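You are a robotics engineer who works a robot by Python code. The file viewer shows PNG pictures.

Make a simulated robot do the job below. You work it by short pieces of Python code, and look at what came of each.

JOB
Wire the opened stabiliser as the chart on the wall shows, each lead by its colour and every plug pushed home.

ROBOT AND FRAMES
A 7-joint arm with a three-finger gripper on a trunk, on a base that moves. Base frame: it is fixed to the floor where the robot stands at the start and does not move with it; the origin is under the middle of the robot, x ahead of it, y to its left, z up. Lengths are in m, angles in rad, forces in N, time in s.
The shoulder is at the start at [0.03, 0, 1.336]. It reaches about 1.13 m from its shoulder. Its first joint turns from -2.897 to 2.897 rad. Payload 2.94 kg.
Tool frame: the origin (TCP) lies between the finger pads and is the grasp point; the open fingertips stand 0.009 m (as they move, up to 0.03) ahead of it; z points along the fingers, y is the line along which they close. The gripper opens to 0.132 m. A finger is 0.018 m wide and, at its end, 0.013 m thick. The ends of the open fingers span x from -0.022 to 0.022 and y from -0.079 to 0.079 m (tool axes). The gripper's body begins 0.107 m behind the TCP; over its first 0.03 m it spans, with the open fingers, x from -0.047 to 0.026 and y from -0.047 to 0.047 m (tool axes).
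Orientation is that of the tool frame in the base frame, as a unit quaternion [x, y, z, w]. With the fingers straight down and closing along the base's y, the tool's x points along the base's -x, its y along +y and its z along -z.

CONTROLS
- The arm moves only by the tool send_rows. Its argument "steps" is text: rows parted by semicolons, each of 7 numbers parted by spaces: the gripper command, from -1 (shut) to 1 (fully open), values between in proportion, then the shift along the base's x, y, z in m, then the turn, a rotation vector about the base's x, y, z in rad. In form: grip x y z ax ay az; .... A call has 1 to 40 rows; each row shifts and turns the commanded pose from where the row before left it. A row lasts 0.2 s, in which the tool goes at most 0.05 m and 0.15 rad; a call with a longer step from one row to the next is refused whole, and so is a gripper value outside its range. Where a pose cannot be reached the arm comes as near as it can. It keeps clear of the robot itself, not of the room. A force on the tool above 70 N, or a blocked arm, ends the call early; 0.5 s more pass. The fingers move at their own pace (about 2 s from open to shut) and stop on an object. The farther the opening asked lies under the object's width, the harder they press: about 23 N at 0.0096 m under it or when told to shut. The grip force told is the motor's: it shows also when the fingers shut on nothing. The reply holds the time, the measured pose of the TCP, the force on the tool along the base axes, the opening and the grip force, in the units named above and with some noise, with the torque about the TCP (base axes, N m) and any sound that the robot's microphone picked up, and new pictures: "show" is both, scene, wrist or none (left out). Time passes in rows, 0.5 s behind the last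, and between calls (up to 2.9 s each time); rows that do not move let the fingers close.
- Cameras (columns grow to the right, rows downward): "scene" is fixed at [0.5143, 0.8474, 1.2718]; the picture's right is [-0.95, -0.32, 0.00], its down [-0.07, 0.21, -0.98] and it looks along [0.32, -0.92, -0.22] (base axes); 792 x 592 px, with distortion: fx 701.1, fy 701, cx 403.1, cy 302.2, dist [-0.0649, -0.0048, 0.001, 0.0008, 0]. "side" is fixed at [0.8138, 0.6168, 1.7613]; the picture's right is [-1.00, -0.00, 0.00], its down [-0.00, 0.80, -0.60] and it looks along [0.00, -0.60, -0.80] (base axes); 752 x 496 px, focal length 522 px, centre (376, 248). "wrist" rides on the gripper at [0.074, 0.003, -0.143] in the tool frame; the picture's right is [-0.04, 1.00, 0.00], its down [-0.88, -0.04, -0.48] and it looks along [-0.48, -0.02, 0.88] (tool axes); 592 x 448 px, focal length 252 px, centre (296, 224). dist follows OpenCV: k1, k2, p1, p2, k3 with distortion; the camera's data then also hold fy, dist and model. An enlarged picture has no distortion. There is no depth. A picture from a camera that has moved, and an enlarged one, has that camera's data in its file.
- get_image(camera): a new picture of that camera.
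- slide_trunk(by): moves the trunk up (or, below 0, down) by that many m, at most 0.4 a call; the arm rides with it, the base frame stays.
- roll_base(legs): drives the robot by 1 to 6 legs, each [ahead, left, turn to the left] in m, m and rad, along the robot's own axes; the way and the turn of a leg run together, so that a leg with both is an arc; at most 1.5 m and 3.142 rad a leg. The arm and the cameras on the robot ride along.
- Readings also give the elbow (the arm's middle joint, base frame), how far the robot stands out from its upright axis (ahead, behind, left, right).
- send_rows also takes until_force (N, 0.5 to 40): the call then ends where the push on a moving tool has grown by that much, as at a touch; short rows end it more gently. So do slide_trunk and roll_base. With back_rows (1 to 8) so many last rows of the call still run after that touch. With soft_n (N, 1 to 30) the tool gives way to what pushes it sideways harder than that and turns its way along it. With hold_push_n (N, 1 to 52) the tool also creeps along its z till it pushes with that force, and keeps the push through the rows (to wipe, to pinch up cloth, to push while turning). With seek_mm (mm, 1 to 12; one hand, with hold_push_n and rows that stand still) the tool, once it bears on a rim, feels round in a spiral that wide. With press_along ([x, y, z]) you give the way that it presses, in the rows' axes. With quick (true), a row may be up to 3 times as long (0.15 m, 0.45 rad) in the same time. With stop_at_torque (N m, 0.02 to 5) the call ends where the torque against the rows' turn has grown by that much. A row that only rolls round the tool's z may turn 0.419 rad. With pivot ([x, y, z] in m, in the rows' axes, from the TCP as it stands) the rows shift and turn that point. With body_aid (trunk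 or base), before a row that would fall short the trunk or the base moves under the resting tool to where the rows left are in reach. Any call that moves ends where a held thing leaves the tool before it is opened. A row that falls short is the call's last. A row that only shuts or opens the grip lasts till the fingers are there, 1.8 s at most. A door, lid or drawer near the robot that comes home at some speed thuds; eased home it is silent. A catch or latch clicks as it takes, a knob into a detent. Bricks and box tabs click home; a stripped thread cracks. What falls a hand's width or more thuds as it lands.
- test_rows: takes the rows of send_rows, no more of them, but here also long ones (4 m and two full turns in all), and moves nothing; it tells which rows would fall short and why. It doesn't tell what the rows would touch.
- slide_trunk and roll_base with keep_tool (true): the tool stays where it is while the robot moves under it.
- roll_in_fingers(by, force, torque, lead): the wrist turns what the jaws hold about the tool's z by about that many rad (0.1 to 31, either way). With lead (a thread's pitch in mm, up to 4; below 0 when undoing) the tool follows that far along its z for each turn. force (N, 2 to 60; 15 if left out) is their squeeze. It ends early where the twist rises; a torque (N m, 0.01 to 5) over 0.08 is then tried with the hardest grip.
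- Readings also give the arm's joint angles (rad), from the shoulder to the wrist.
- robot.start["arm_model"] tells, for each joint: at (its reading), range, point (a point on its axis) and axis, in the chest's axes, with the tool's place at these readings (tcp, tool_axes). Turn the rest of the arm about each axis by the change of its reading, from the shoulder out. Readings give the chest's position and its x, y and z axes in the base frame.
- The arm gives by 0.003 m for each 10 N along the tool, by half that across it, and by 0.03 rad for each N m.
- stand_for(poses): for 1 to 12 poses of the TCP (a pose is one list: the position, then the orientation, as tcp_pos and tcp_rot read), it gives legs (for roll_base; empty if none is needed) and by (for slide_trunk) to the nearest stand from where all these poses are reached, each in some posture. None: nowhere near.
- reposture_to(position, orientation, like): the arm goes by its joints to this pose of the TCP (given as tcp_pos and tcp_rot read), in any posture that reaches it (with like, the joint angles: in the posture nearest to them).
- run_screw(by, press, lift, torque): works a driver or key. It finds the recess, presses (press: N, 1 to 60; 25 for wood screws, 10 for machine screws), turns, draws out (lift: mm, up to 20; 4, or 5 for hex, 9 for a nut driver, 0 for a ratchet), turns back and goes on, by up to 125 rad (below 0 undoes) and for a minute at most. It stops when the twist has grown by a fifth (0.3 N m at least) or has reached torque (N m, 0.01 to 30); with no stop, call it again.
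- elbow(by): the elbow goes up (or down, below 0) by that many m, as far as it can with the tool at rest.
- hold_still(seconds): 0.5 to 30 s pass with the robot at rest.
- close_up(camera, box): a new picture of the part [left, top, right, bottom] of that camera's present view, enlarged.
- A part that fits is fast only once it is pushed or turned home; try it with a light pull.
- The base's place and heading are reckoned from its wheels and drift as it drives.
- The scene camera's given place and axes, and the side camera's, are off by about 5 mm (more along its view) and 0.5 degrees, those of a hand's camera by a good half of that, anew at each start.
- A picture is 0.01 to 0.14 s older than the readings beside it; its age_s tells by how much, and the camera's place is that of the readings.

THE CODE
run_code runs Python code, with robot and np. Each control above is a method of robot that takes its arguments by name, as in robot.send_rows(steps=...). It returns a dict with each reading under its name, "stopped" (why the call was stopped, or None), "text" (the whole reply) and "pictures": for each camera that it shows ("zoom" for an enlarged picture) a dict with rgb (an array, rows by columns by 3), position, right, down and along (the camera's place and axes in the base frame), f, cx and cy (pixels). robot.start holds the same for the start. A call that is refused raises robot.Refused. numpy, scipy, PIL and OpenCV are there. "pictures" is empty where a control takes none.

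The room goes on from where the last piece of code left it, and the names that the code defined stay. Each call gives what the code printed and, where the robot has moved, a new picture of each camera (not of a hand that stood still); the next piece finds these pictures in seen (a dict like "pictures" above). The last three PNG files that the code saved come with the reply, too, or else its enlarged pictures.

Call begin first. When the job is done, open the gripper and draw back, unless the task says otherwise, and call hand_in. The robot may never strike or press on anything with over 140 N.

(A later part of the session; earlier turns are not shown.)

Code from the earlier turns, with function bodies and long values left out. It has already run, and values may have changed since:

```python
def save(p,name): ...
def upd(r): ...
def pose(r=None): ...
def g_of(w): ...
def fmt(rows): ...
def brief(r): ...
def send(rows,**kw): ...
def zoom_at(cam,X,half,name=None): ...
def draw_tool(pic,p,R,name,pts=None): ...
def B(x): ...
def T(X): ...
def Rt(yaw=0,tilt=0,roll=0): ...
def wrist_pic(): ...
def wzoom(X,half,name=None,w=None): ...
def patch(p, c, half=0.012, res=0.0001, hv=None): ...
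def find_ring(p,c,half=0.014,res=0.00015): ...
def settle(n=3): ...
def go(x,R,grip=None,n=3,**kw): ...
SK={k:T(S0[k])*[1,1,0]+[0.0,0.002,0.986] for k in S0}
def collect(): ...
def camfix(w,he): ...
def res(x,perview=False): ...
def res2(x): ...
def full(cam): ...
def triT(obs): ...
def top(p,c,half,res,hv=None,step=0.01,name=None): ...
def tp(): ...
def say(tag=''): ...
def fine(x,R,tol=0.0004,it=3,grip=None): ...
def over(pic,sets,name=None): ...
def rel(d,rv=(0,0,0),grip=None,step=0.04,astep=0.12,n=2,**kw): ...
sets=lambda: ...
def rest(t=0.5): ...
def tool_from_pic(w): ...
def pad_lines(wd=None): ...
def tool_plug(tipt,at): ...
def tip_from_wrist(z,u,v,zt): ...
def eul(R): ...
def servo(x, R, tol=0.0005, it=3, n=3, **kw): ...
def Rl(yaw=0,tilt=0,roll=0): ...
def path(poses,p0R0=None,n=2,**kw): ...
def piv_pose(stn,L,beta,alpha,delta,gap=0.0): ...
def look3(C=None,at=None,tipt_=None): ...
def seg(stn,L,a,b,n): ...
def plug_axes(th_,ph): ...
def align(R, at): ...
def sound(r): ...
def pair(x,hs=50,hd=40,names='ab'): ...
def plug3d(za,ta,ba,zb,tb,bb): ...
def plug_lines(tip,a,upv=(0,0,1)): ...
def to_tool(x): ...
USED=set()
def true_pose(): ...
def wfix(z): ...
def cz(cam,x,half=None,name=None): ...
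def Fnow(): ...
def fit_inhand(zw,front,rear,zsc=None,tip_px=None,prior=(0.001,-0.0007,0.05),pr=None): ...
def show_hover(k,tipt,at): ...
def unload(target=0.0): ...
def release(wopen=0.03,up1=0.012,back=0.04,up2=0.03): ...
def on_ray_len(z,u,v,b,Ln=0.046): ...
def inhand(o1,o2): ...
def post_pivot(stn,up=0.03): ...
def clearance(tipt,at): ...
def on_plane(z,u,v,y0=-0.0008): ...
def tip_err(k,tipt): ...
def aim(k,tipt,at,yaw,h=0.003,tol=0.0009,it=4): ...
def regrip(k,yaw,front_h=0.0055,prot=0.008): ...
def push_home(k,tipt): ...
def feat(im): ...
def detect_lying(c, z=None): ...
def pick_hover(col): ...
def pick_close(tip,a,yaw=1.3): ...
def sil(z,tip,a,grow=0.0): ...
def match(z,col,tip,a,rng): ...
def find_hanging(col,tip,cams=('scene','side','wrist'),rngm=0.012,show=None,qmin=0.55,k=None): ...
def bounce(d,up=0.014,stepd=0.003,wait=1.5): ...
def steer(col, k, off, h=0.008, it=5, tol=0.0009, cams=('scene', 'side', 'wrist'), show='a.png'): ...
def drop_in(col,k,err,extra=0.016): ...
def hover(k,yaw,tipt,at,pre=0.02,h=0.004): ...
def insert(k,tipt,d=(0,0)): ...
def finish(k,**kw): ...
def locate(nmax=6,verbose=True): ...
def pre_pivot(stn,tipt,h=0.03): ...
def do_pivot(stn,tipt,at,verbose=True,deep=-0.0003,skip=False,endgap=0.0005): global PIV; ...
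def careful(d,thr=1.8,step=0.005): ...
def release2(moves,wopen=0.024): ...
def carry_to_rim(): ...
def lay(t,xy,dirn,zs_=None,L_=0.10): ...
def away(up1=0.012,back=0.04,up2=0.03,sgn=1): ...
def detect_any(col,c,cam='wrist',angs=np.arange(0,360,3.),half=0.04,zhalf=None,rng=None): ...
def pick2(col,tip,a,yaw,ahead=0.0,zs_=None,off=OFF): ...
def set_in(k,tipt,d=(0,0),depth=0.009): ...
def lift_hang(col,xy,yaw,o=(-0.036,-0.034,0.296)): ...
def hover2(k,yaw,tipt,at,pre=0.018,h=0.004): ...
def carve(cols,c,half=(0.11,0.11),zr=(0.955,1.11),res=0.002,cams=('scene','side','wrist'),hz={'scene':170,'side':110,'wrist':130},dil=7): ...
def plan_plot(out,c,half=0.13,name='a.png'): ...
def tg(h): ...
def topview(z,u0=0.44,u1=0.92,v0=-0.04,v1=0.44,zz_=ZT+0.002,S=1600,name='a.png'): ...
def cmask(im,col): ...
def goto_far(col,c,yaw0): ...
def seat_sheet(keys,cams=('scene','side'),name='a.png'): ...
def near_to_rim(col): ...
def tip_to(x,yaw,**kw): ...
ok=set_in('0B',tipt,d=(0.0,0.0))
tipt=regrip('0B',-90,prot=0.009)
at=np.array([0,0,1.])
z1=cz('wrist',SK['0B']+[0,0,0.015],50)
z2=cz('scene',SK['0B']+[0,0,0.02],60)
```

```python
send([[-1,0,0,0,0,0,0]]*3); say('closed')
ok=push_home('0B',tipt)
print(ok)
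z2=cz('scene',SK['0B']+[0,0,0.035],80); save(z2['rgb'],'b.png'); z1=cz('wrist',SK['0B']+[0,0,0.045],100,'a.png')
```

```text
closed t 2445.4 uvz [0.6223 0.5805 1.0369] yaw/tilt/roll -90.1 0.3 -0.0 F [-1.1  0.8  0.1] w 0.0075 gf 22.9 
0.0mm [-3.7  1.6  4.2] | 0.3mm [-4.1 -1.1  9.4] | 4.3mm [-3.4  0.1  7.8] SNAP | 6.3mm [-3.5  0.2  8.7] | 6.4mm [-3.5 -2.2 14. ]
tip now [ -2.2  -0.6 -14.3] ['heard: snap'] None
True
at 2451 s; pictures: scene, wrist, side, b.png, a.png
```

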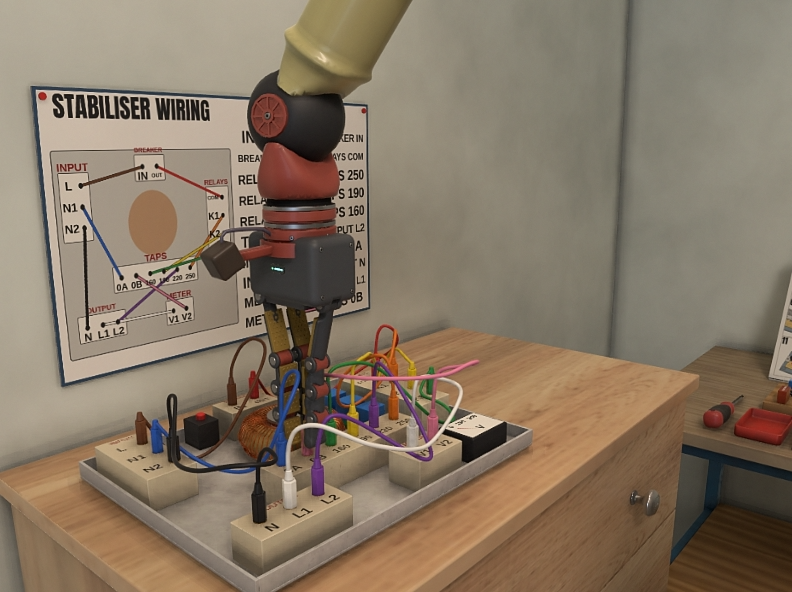

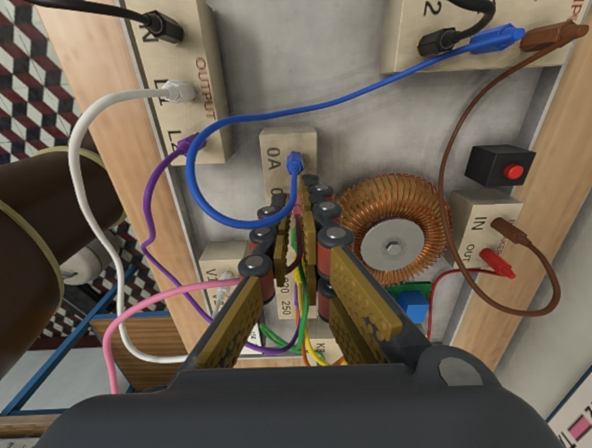

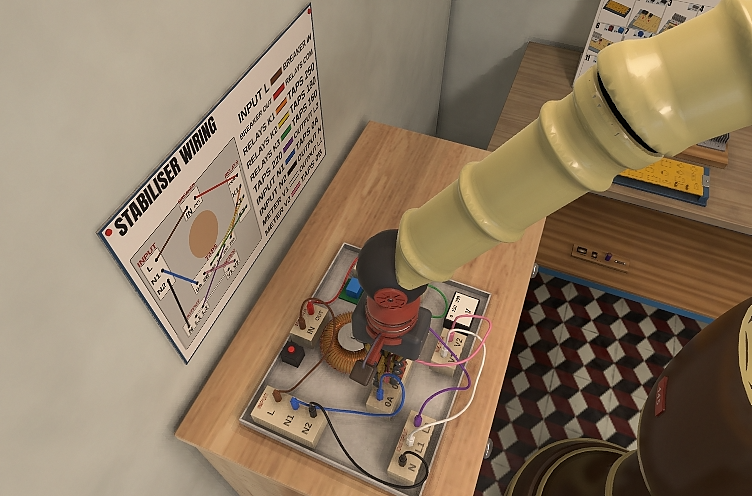

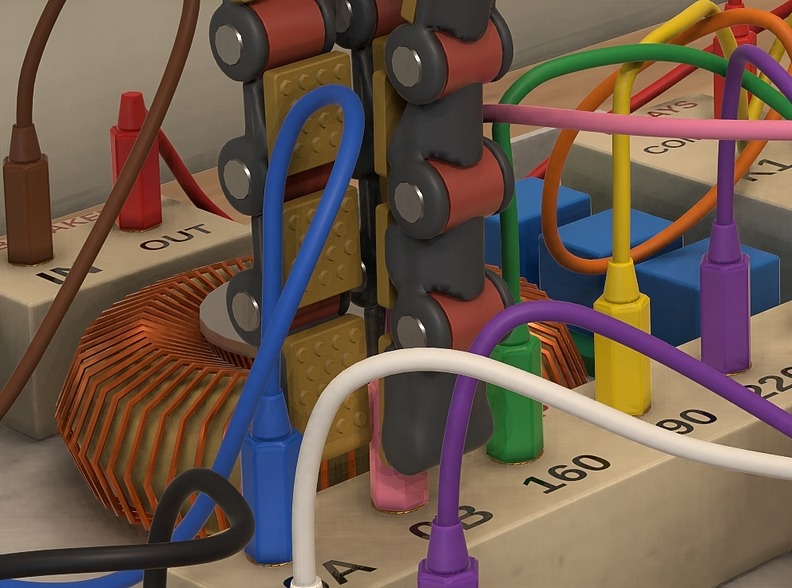

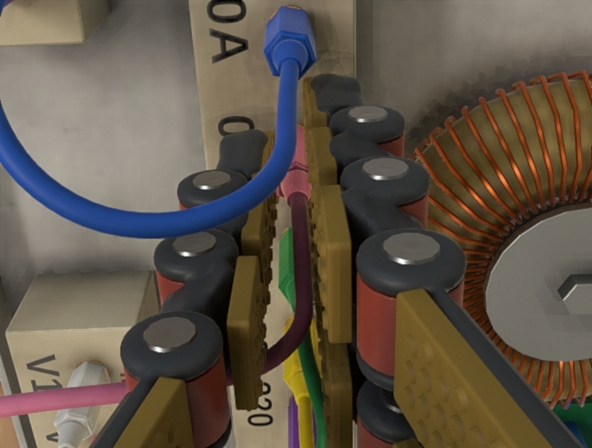

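```python
USED.add('0B')
ex=Rl(-90).apply([1,0,0])
ok=release2([ex*0.004+[0,0,0.003],[0,0,0.018]],wopen=0.020); print(ok)
z2=cz('scene',SK['0B']+[0,0,0.05],90); save(z2['rgb'],'b.png'); z1=cz('wrist',SK['0B']+[0,0,0.055],100,'a.png')
```

```text
unloaded F [0.9 1.3 0. ] [0.6218 0.5813 1.0304]
released t 2459.6 uvz [0.6214 0.5843 1.0512] yaw/tilt/roll -90.1 -0.1 -0.1 F [ 0.2 -0.6 -2.4] w 0.0197 gf 0.0 
True
at 2460 s; pictures: scene, wrist, side, b.png, a.png
```

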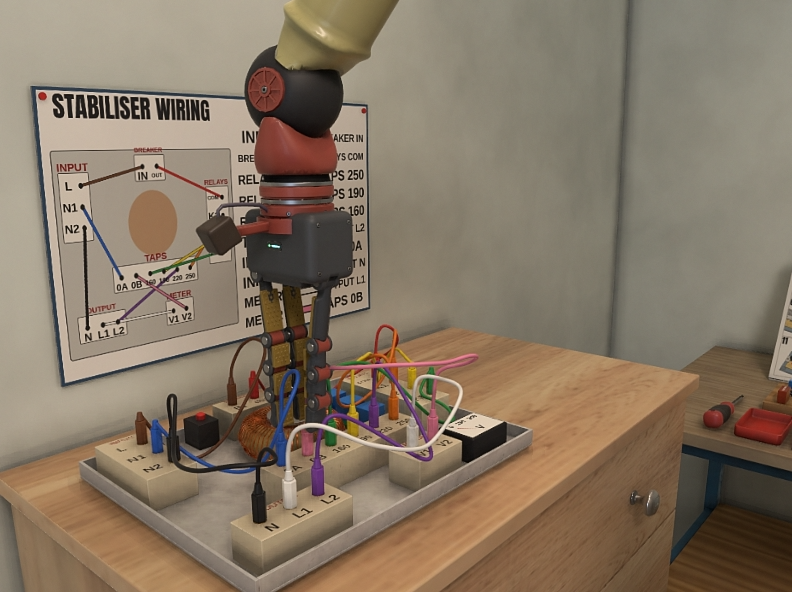

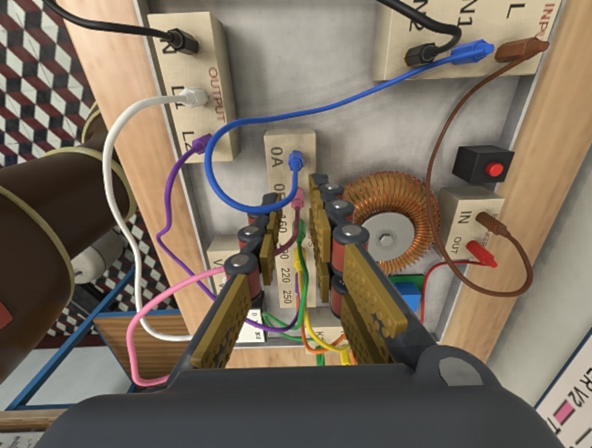

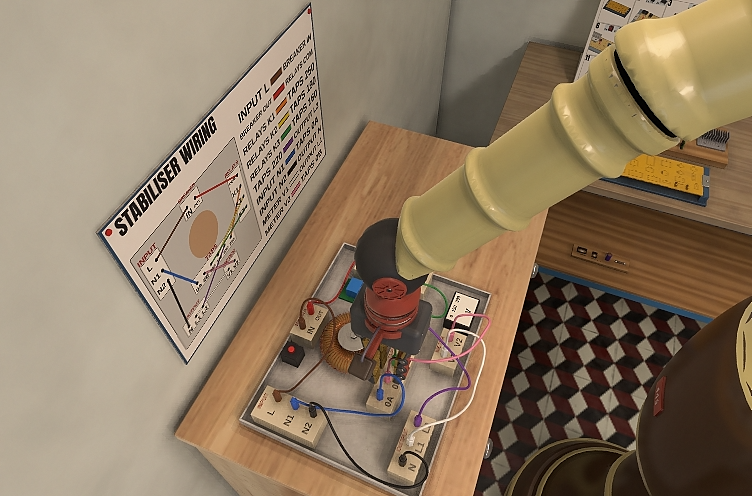

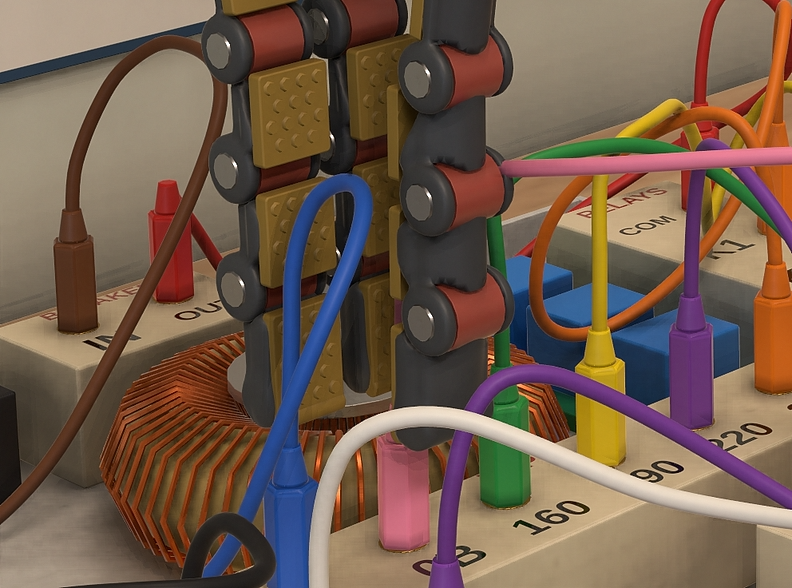

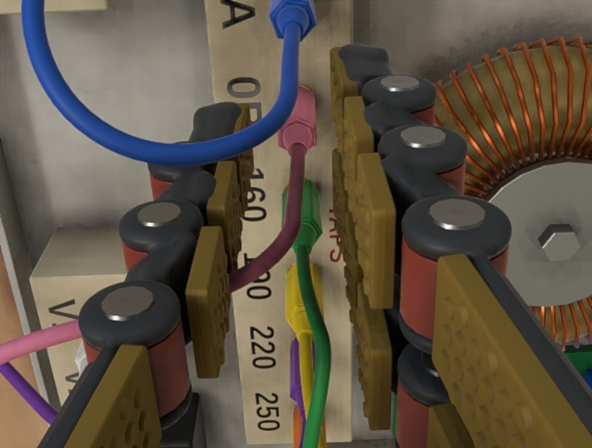

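```python
settle(3); print(np.round(Fnow(),2))
rel([0,0,-0.005],step=0.003,n=2); print(np.round(Fnow(),2))
rel(ex*0.005,step=0.003,n=3); say()
z2=cz('scene',SK['0B']+[0,0,0.05],90); save(z2['rgb'],'b.png'); z1=cz('wrist',SK['0B']+[0,0,0.055],100,'a.png'); z3=cz('side',SK['0B']+[-0.01,0,0.06],45,'c.png')
```

```text
[ 0.24  0.04 -1.34]
[0.32 0.29 0.43]
 t 2462.3 uvz [0.6218 0.5899 1.0463] yaw/tilt/roll -90.1 -0.1 -0.1 F [ 0.  -0.   0.3] w 0.0197 gf 0.0
at 2462 s; pictures: scene, wrist, side, b.png, a.png, c.png
```

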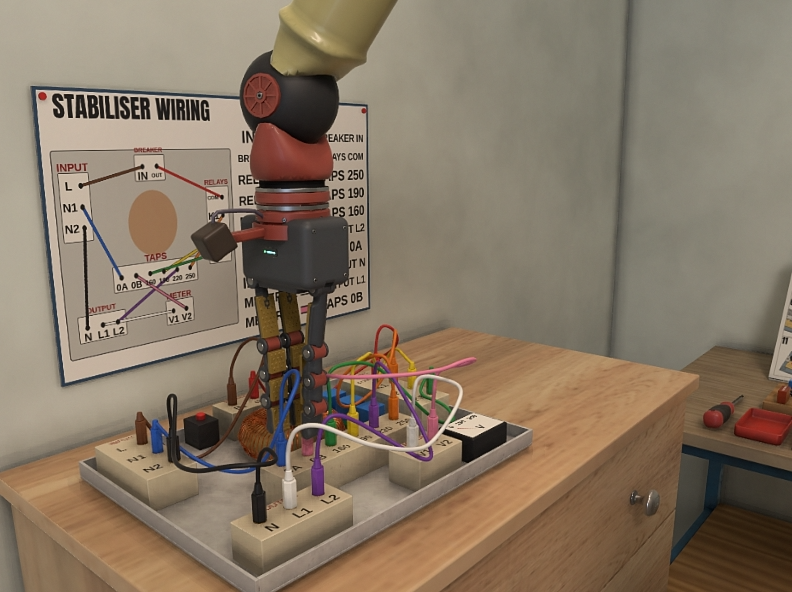

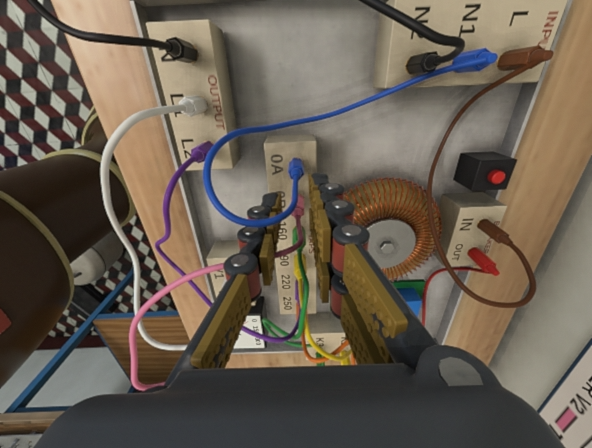

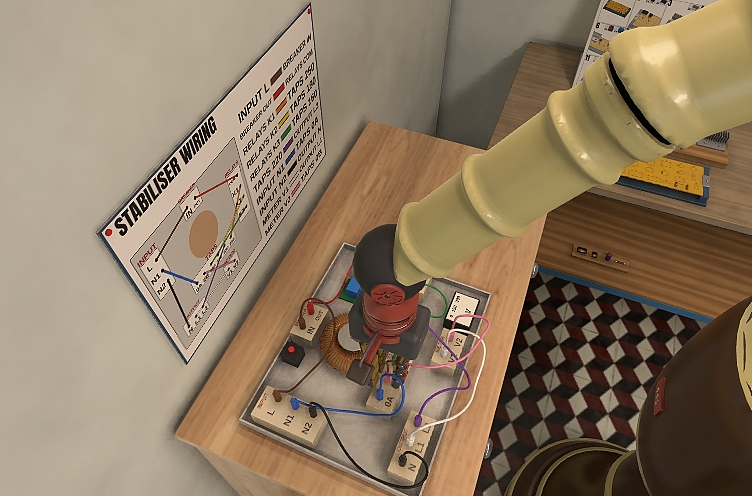

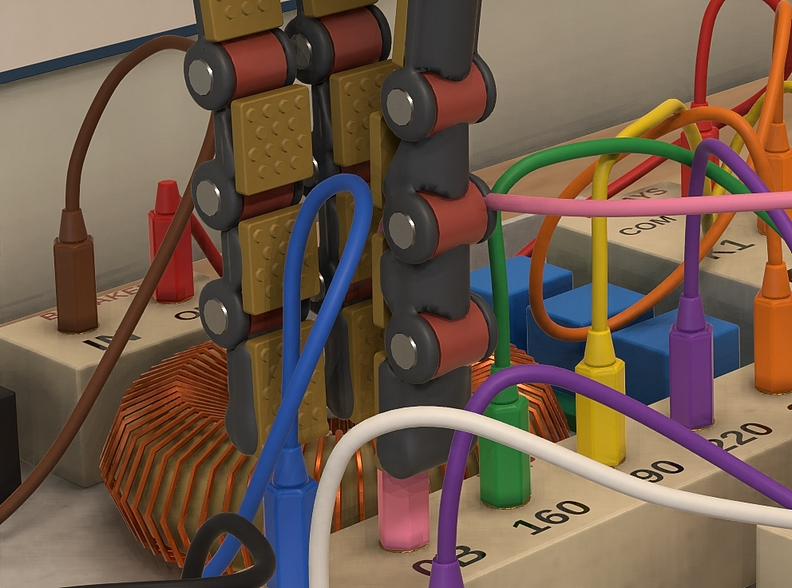

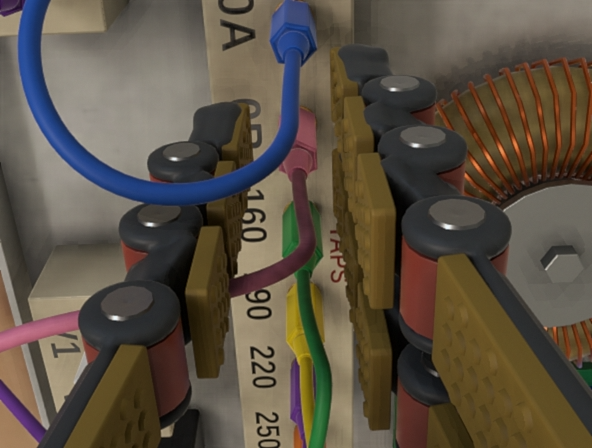

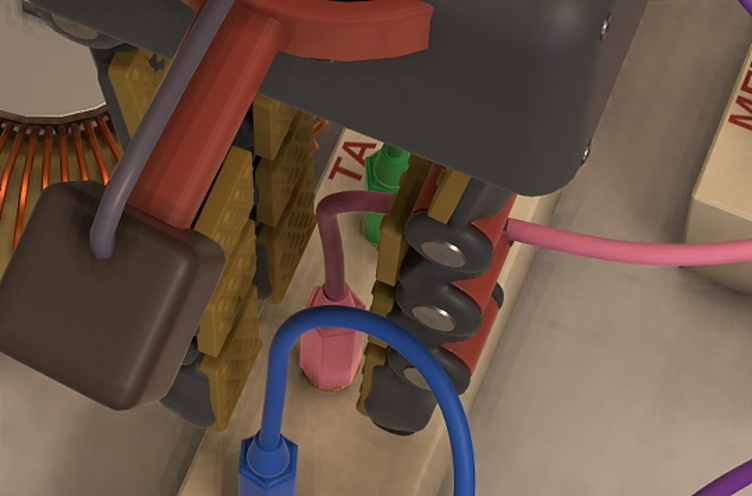

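```python
ok=careful([0.002,0.0055,0.001],thr=1.5,step=0.003); say()
ok=ok and careful([0.002,0,0.0045],thr=1.5,step=0.003); settle(2); say()
z2=cz('scene',SK['0B']+[0,0,0.05],90); save(z2['rgb'],'b.png'); z1=cz('wrist',SK['0B']+[0,0,0.055],100,'a.png'); z3=cz('side',SK['0B']+[-0.01,0,0.06],45,'c.png')
```

```text
t 2463.3 uvz [0.6237 0.595  1.0472] yaw/tilt/roll -90.1 0.1 -0.1 F [ 0.3  0.1 -1.1] w 0.0197 gf 0.1 
CAUGHT? [ 0.3 -0.4 -0.2] [0.6252 0.5951 1.0498]
 t 2465.1 uvz [0.6253 0.5951 1.0497] yaw/tilt/roll -90.1 -0.1 -0.1 F [ 0.2 -0.2 -1.1] w 0.0197 gf 0.0
at 2465 s; pictures: scene, wrist, side, b.png, a.png, c.png
```

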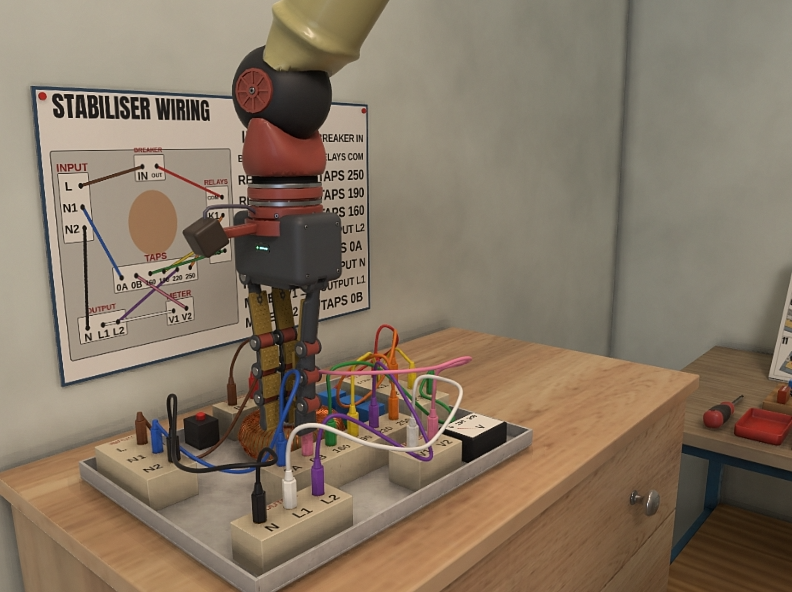

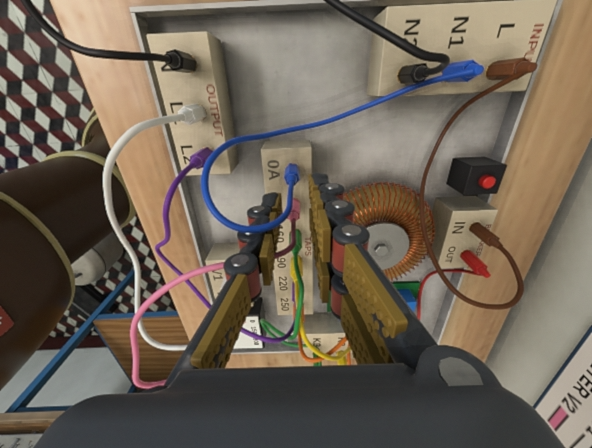

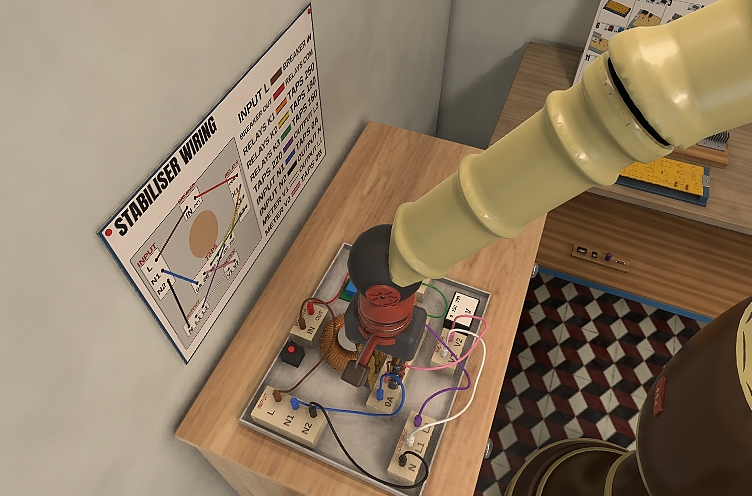

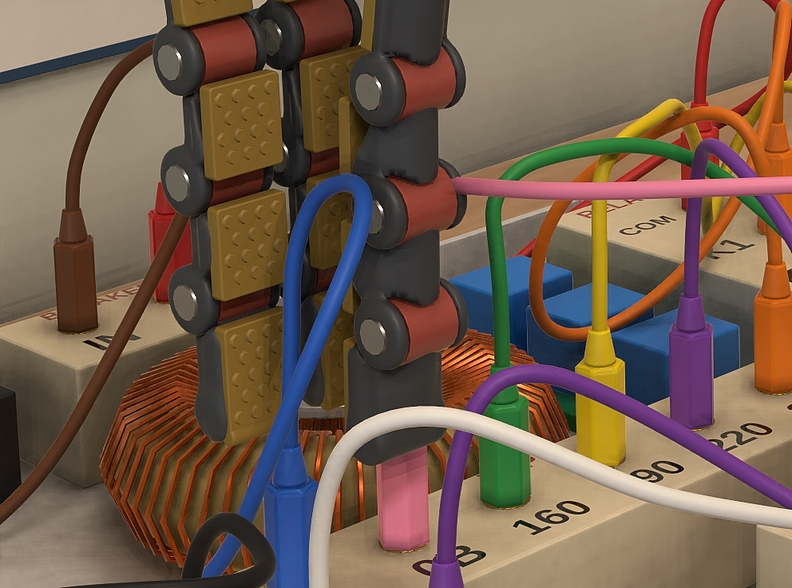

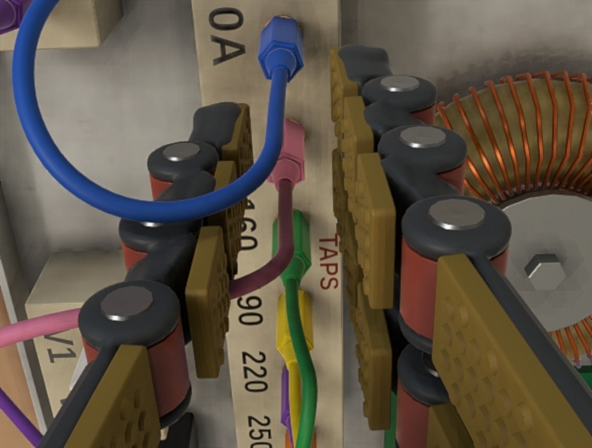

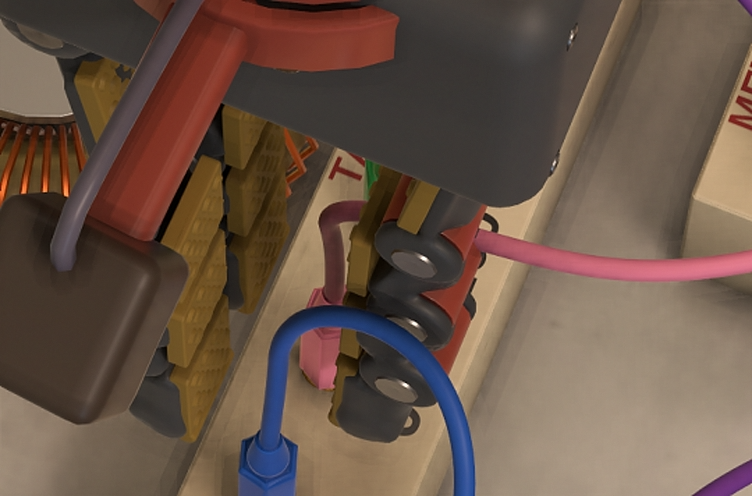

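```python
ok=careful([0.010,0.001,-0.0005],thr=2.0,step=0.002); settle(3); say()
z2=cz('scene',SK['0B']+[0,0,0.05],90); save(z2['rgb'],'b.png'); z1=cz('wrist',SK['0B']+[0,0,0.055],100,'a.png'); z3=cz('side',SK['0B']+[-0.01,0,0.06],45,'c.png')
```

```text
t 2467.4 uvz [0.6351 0.5964 1.0511] yaw/tilt/roll -90.1 -0.1 -0.1 F [-0.5 -0.3 -1. ] w 0.0197 gf 0.6
at 2467 s; pictures: scene, wrist, side, b.png, a.png, c.png
```

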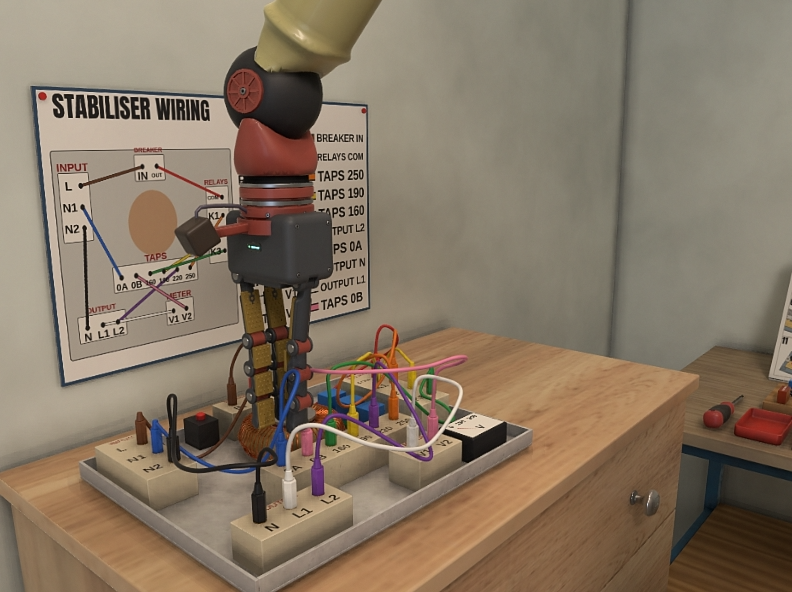

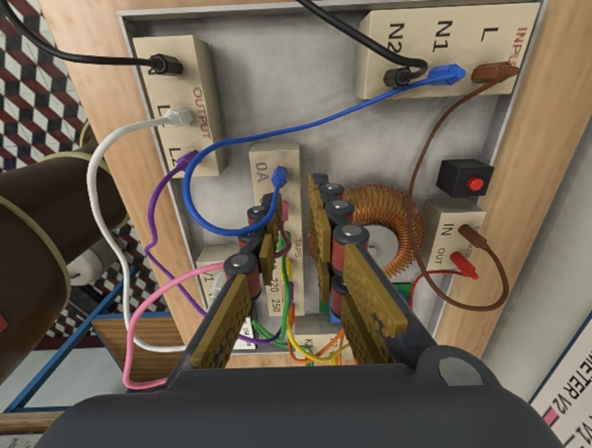

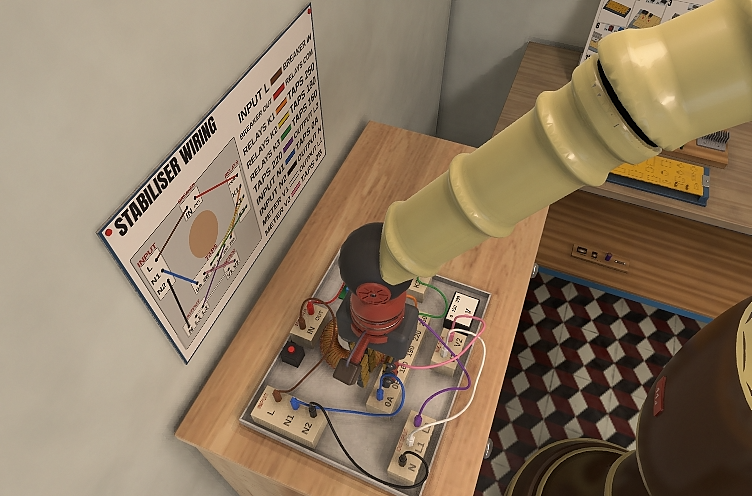

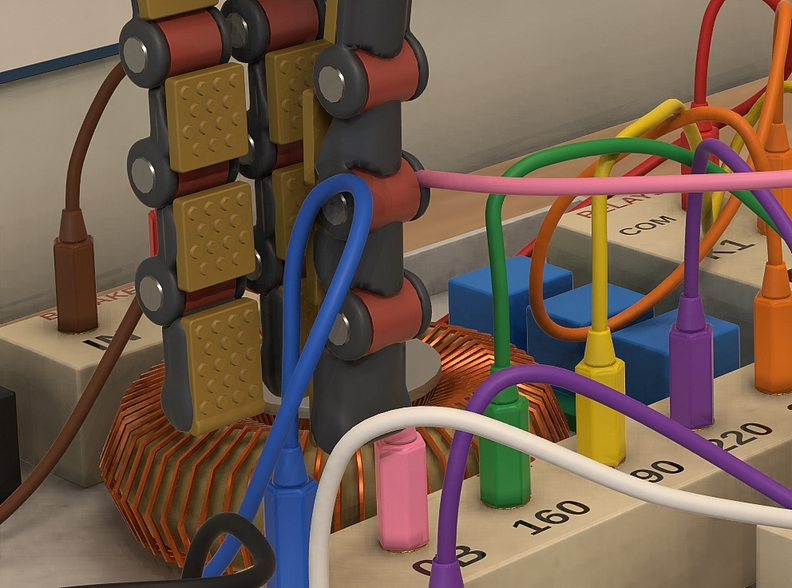

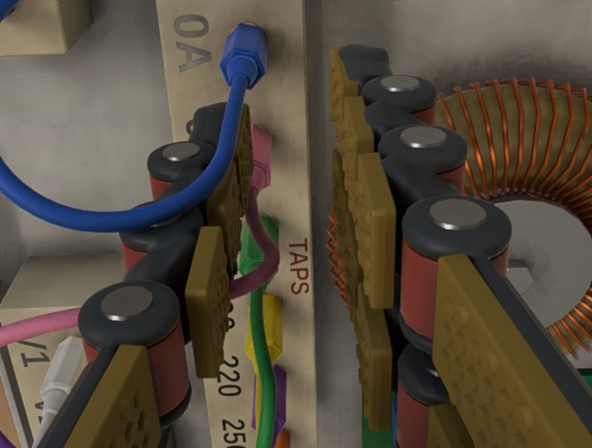

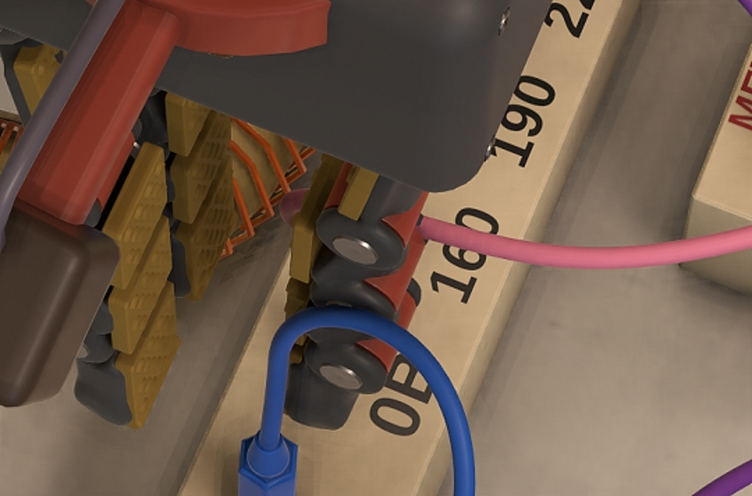

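```python
rel([-0.014,0,-0.001],step=0.003,n=2); say()
rel([0,0,-0.008],step=0.002,n=3); say()
z2=cz('scene',SK['0B']+[0,0,0.06],55); save(z2['rgb'],'b.png'); z1=cz('wrist',SK['0B']+[0,0,0.055],100,'a.png'); z3=cz('side',SK['0B']+[-0.01,0,0.06],45,'c.png')
```

```text
t 2468.9 uvz [0.6205 0.5964 1.0502] yaw/tilt/roll -90.1 -0.1 -0.1 F [ 0.1 -0.3  0.3] w 0.0197 gf 0.1 
 t 2470.6 uvz [0.619  0.5954 1.0423] yaw/tilt/roll -90.1 0.1 -0.1 F [-0.2  0.1  0.5] w 0.0197 gf 0.0
at 2471 s; pictures: scene, wrist, side, b.png, a.png, c.png
```

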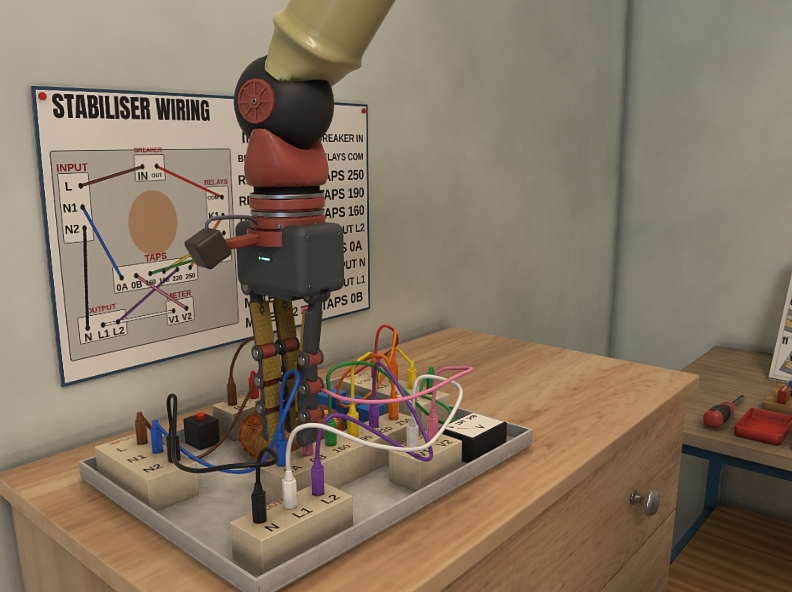

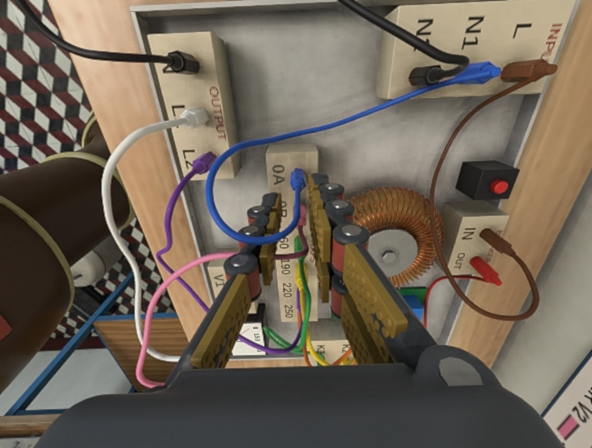

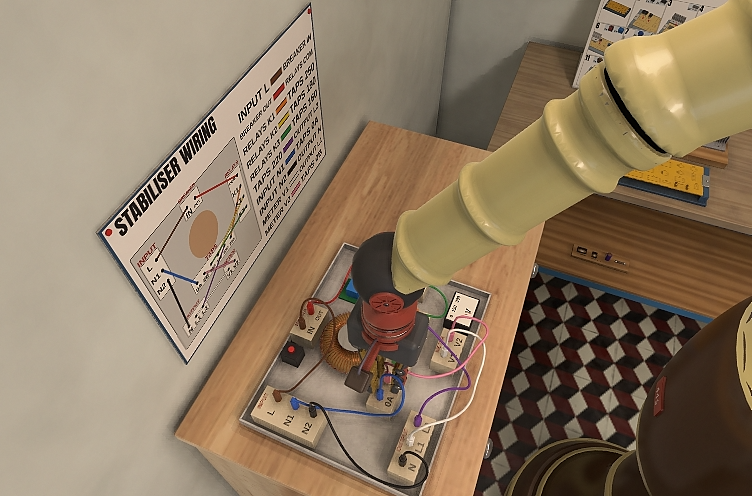

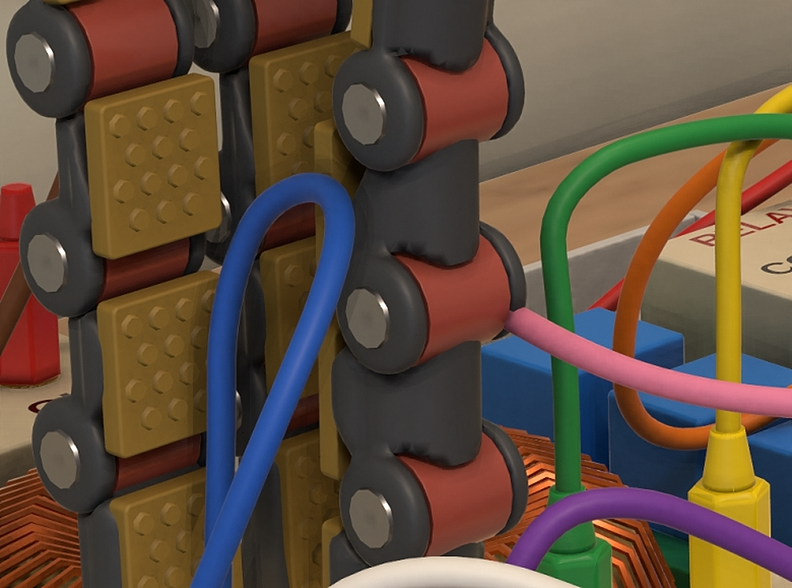

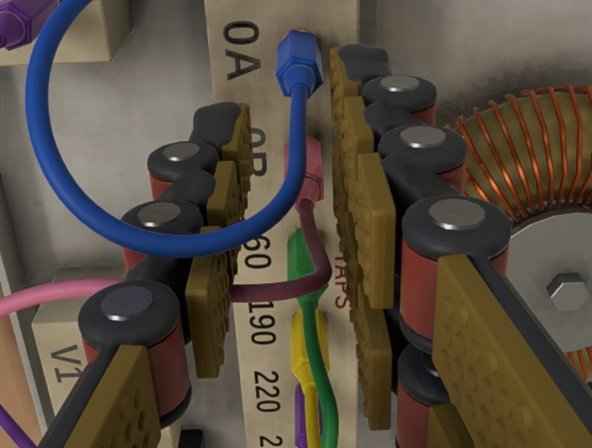

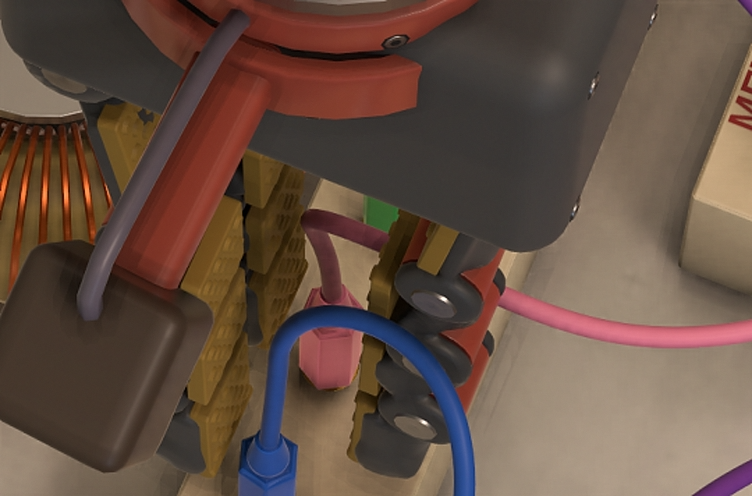

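```python
rel([0.002,0,0.001],step=0.003,n=1)
ok=careful([0,0.012,0],thr=2.5,step=0.003); settle(3); say()
z2=cz('scene',SK['0B']+[0,0.005,0.05],75); save(z2['rgb'],'b.png'); z1=cz('wrist',SK['0B']+[0,0,0.055],100,'a.png'); z3=cz('side',SK['0B']+[-0.01,0.005,0.06],45,'c.png')
```

```text
t 2473.5 uvz [0.623  0.6078 1.0425] yaw/tilt/roll -90.1 -0.1 -0.1 F [-0.  -0.3 -0.3] w 0.0197 gf 0.0
at 2474 s; pictures: scene, wrist, side, b.png, a.png, c.png
```

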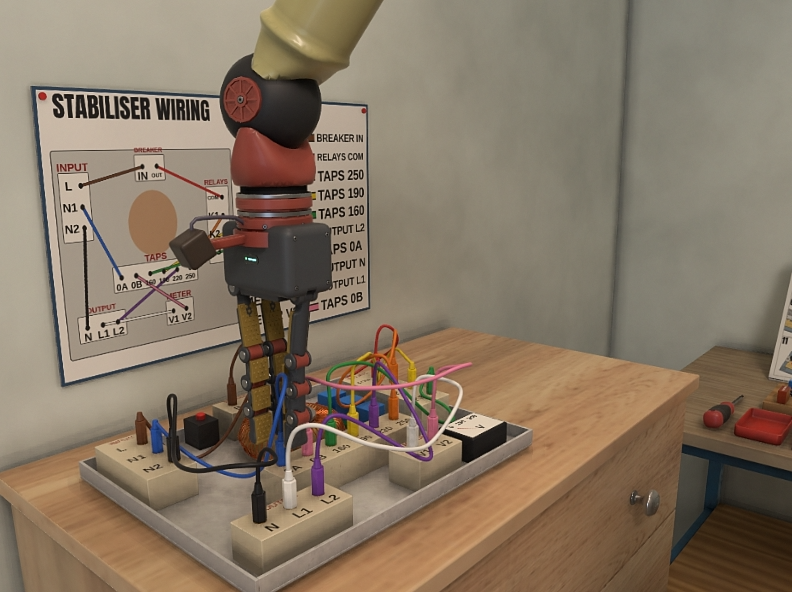

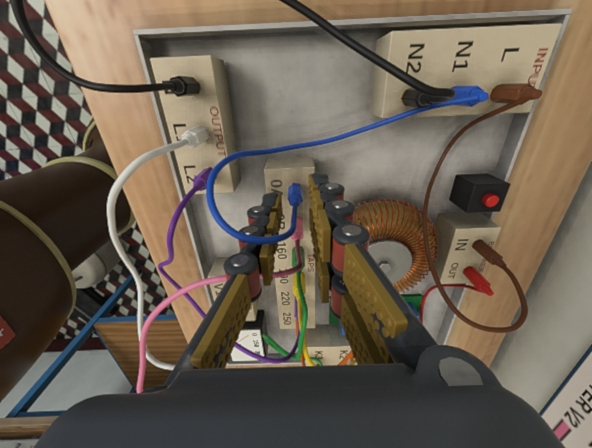

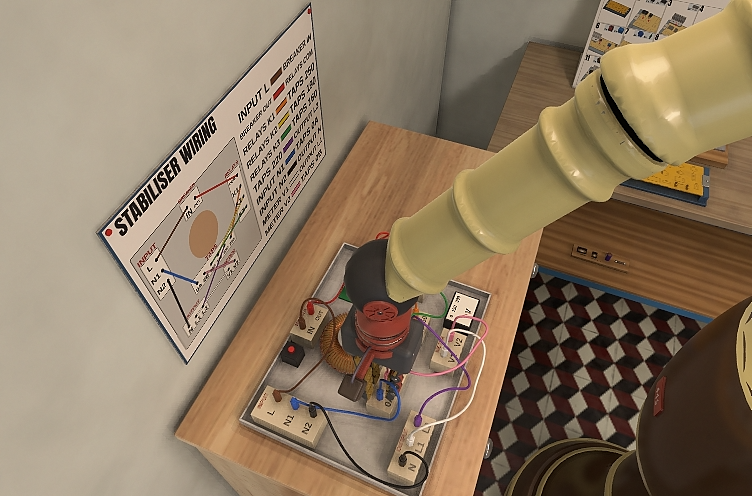

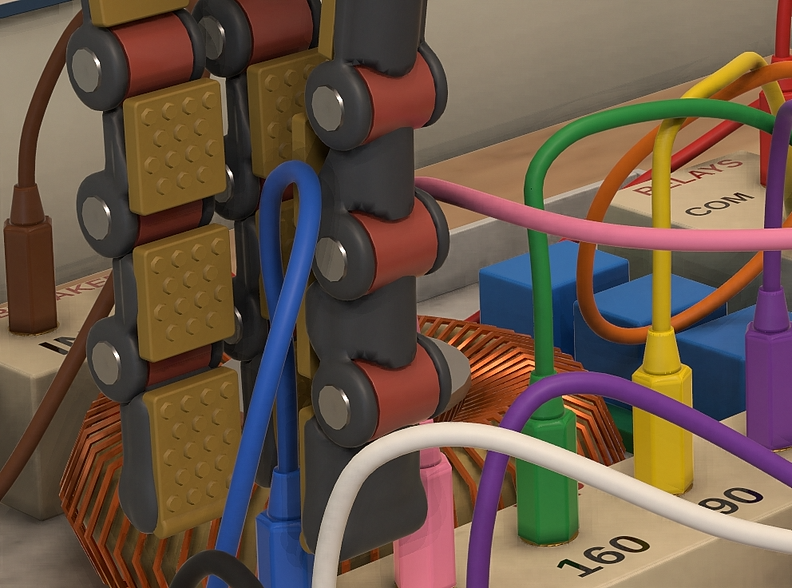

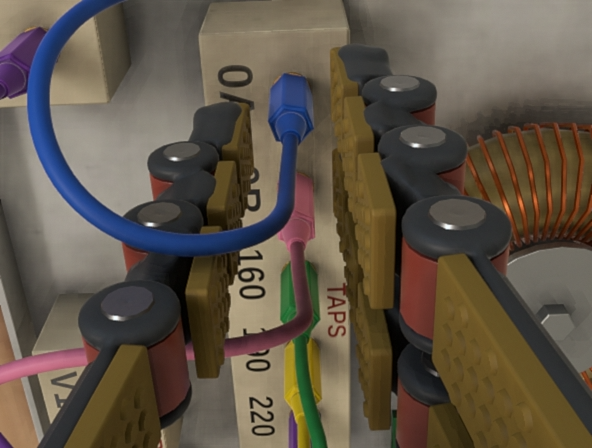

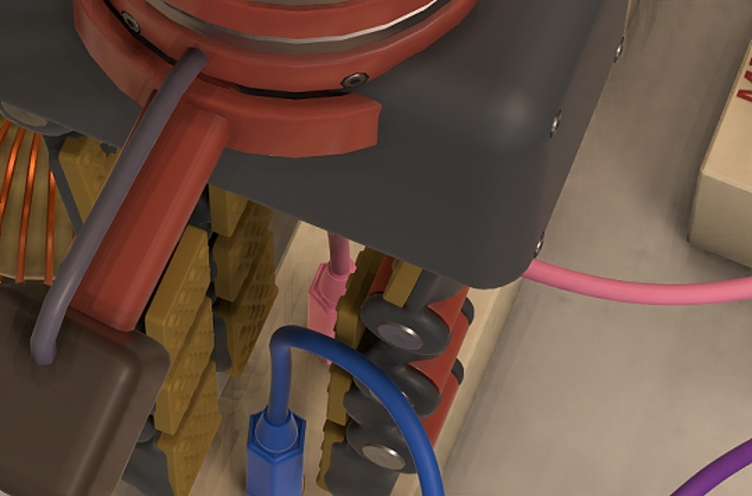

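```python
def snap3():
    return [cz('scene',SK['0B']+[0,0.005,0.05],75),cz('wrist',SK['0B']+[0,0,0.055],100),cz('side',SK['0B']+[-0.01,0.005,0.06],45)]
A=snap3()
rel([0,-0.004,0],step=0.002,n=3); say()
Bz=snap3()
save(Bz[0]['rgb'],'b.png'); save(Bz[1]['rgb'],'a.png')
ma=[cmask(A[0]['rgb'],c) for c in ('pink','blue')]; mb=[cmask(Bz[0]['rgb'],c) for c in ('pink','blue')]
im=np.zeros(A[0]['rgb'].shape,np.uint8); im[...,0]=255*((ma[0]>0)|(ma[1]>0)); im[...,1]=255*((mb[0]>0)|(mb[1]>0)); save(im,'c.png')
```

```text
t 2474.8 uvz [0.6222 0.6046 1.0427] yaw/tilt/roll -90.1 -0.1 -0.1 F [-0.  -0.2 -0. ] w 0.0197 gf 0.0
at 2475 s; pictures: scene, wrist, side, b.png, a.png, c.png
```

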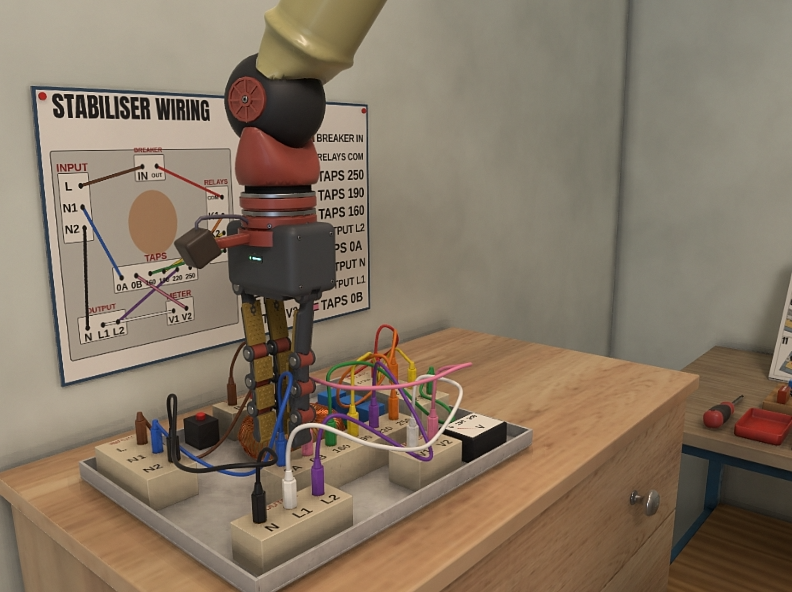

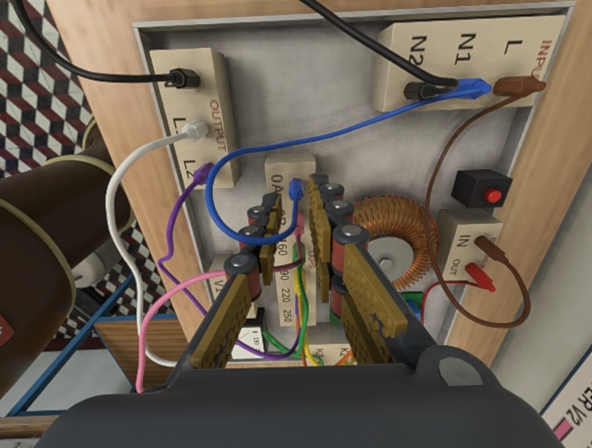

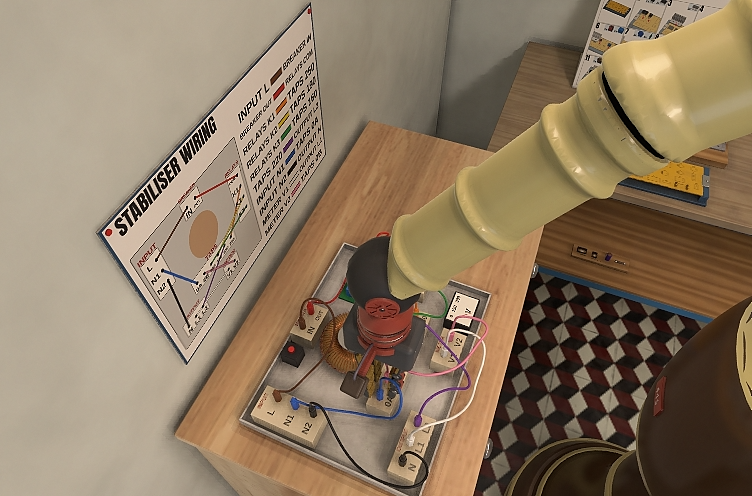

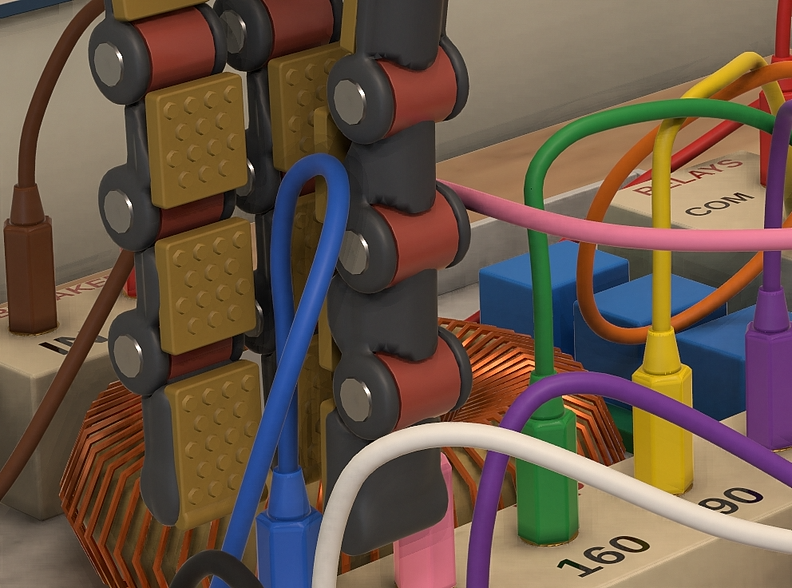

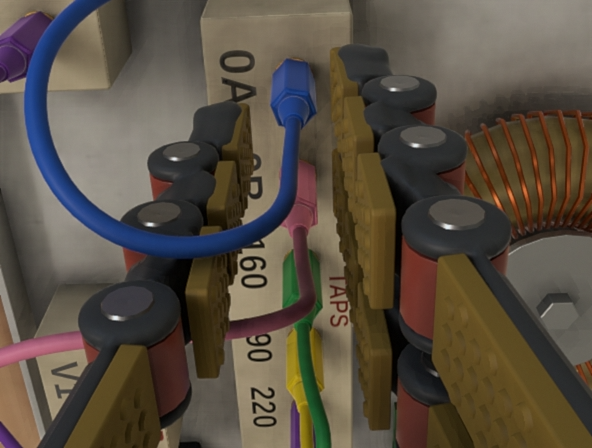

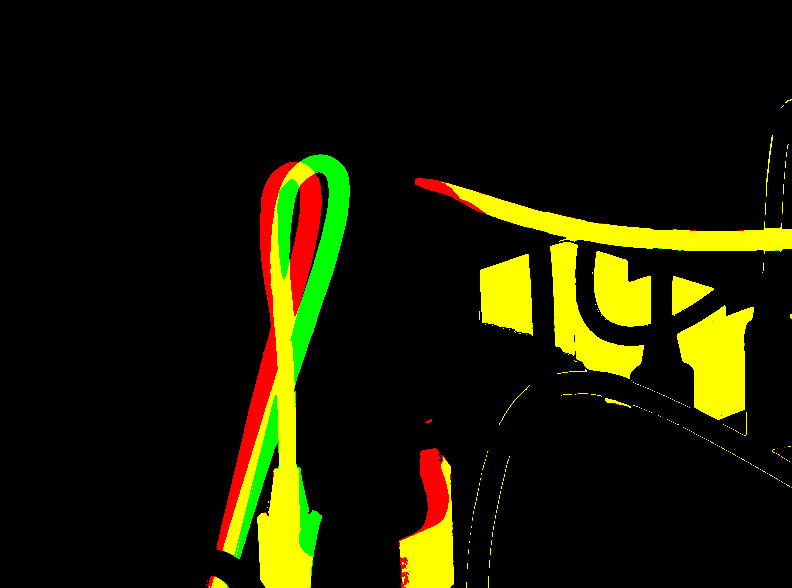

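```python
def diffpic(A,Bz,name='c.png'):
    ma=[cmask(A[0]['rgb'],c) for c in ('pink','blue')]; mb=[cmask(Bz[0]['rgb'],c) for c in ('pink','blue')]
    im=np.zeros(A[0]['rgb'].shape,np.uint8); im[...,0]=255*((ma[0]>0)|(ma[1]>0)); im[...,1]=255*((mb[0]>0)|(mb[1]>0)); save(im,name)
A=Bz
rel([0,-0.004,0],step=0.002,n=3); say()
Bz=snap3(); save(Bz[0]['rgb'],'b.png'); save(Bz[1]['rgb'],'a.png'); diffpic(A,Bz)
```

```text
t 2476.3 uvz [0.6231 0.6007 1.0425] yaw/tilt/roll -90.1 -0.1 -0.1 F [ 0.  -0.1  0.2] w 0.0197 gf 0.1
at 2476 s; pictures: scene, wrist, side, b.png, a.png, c.png
```

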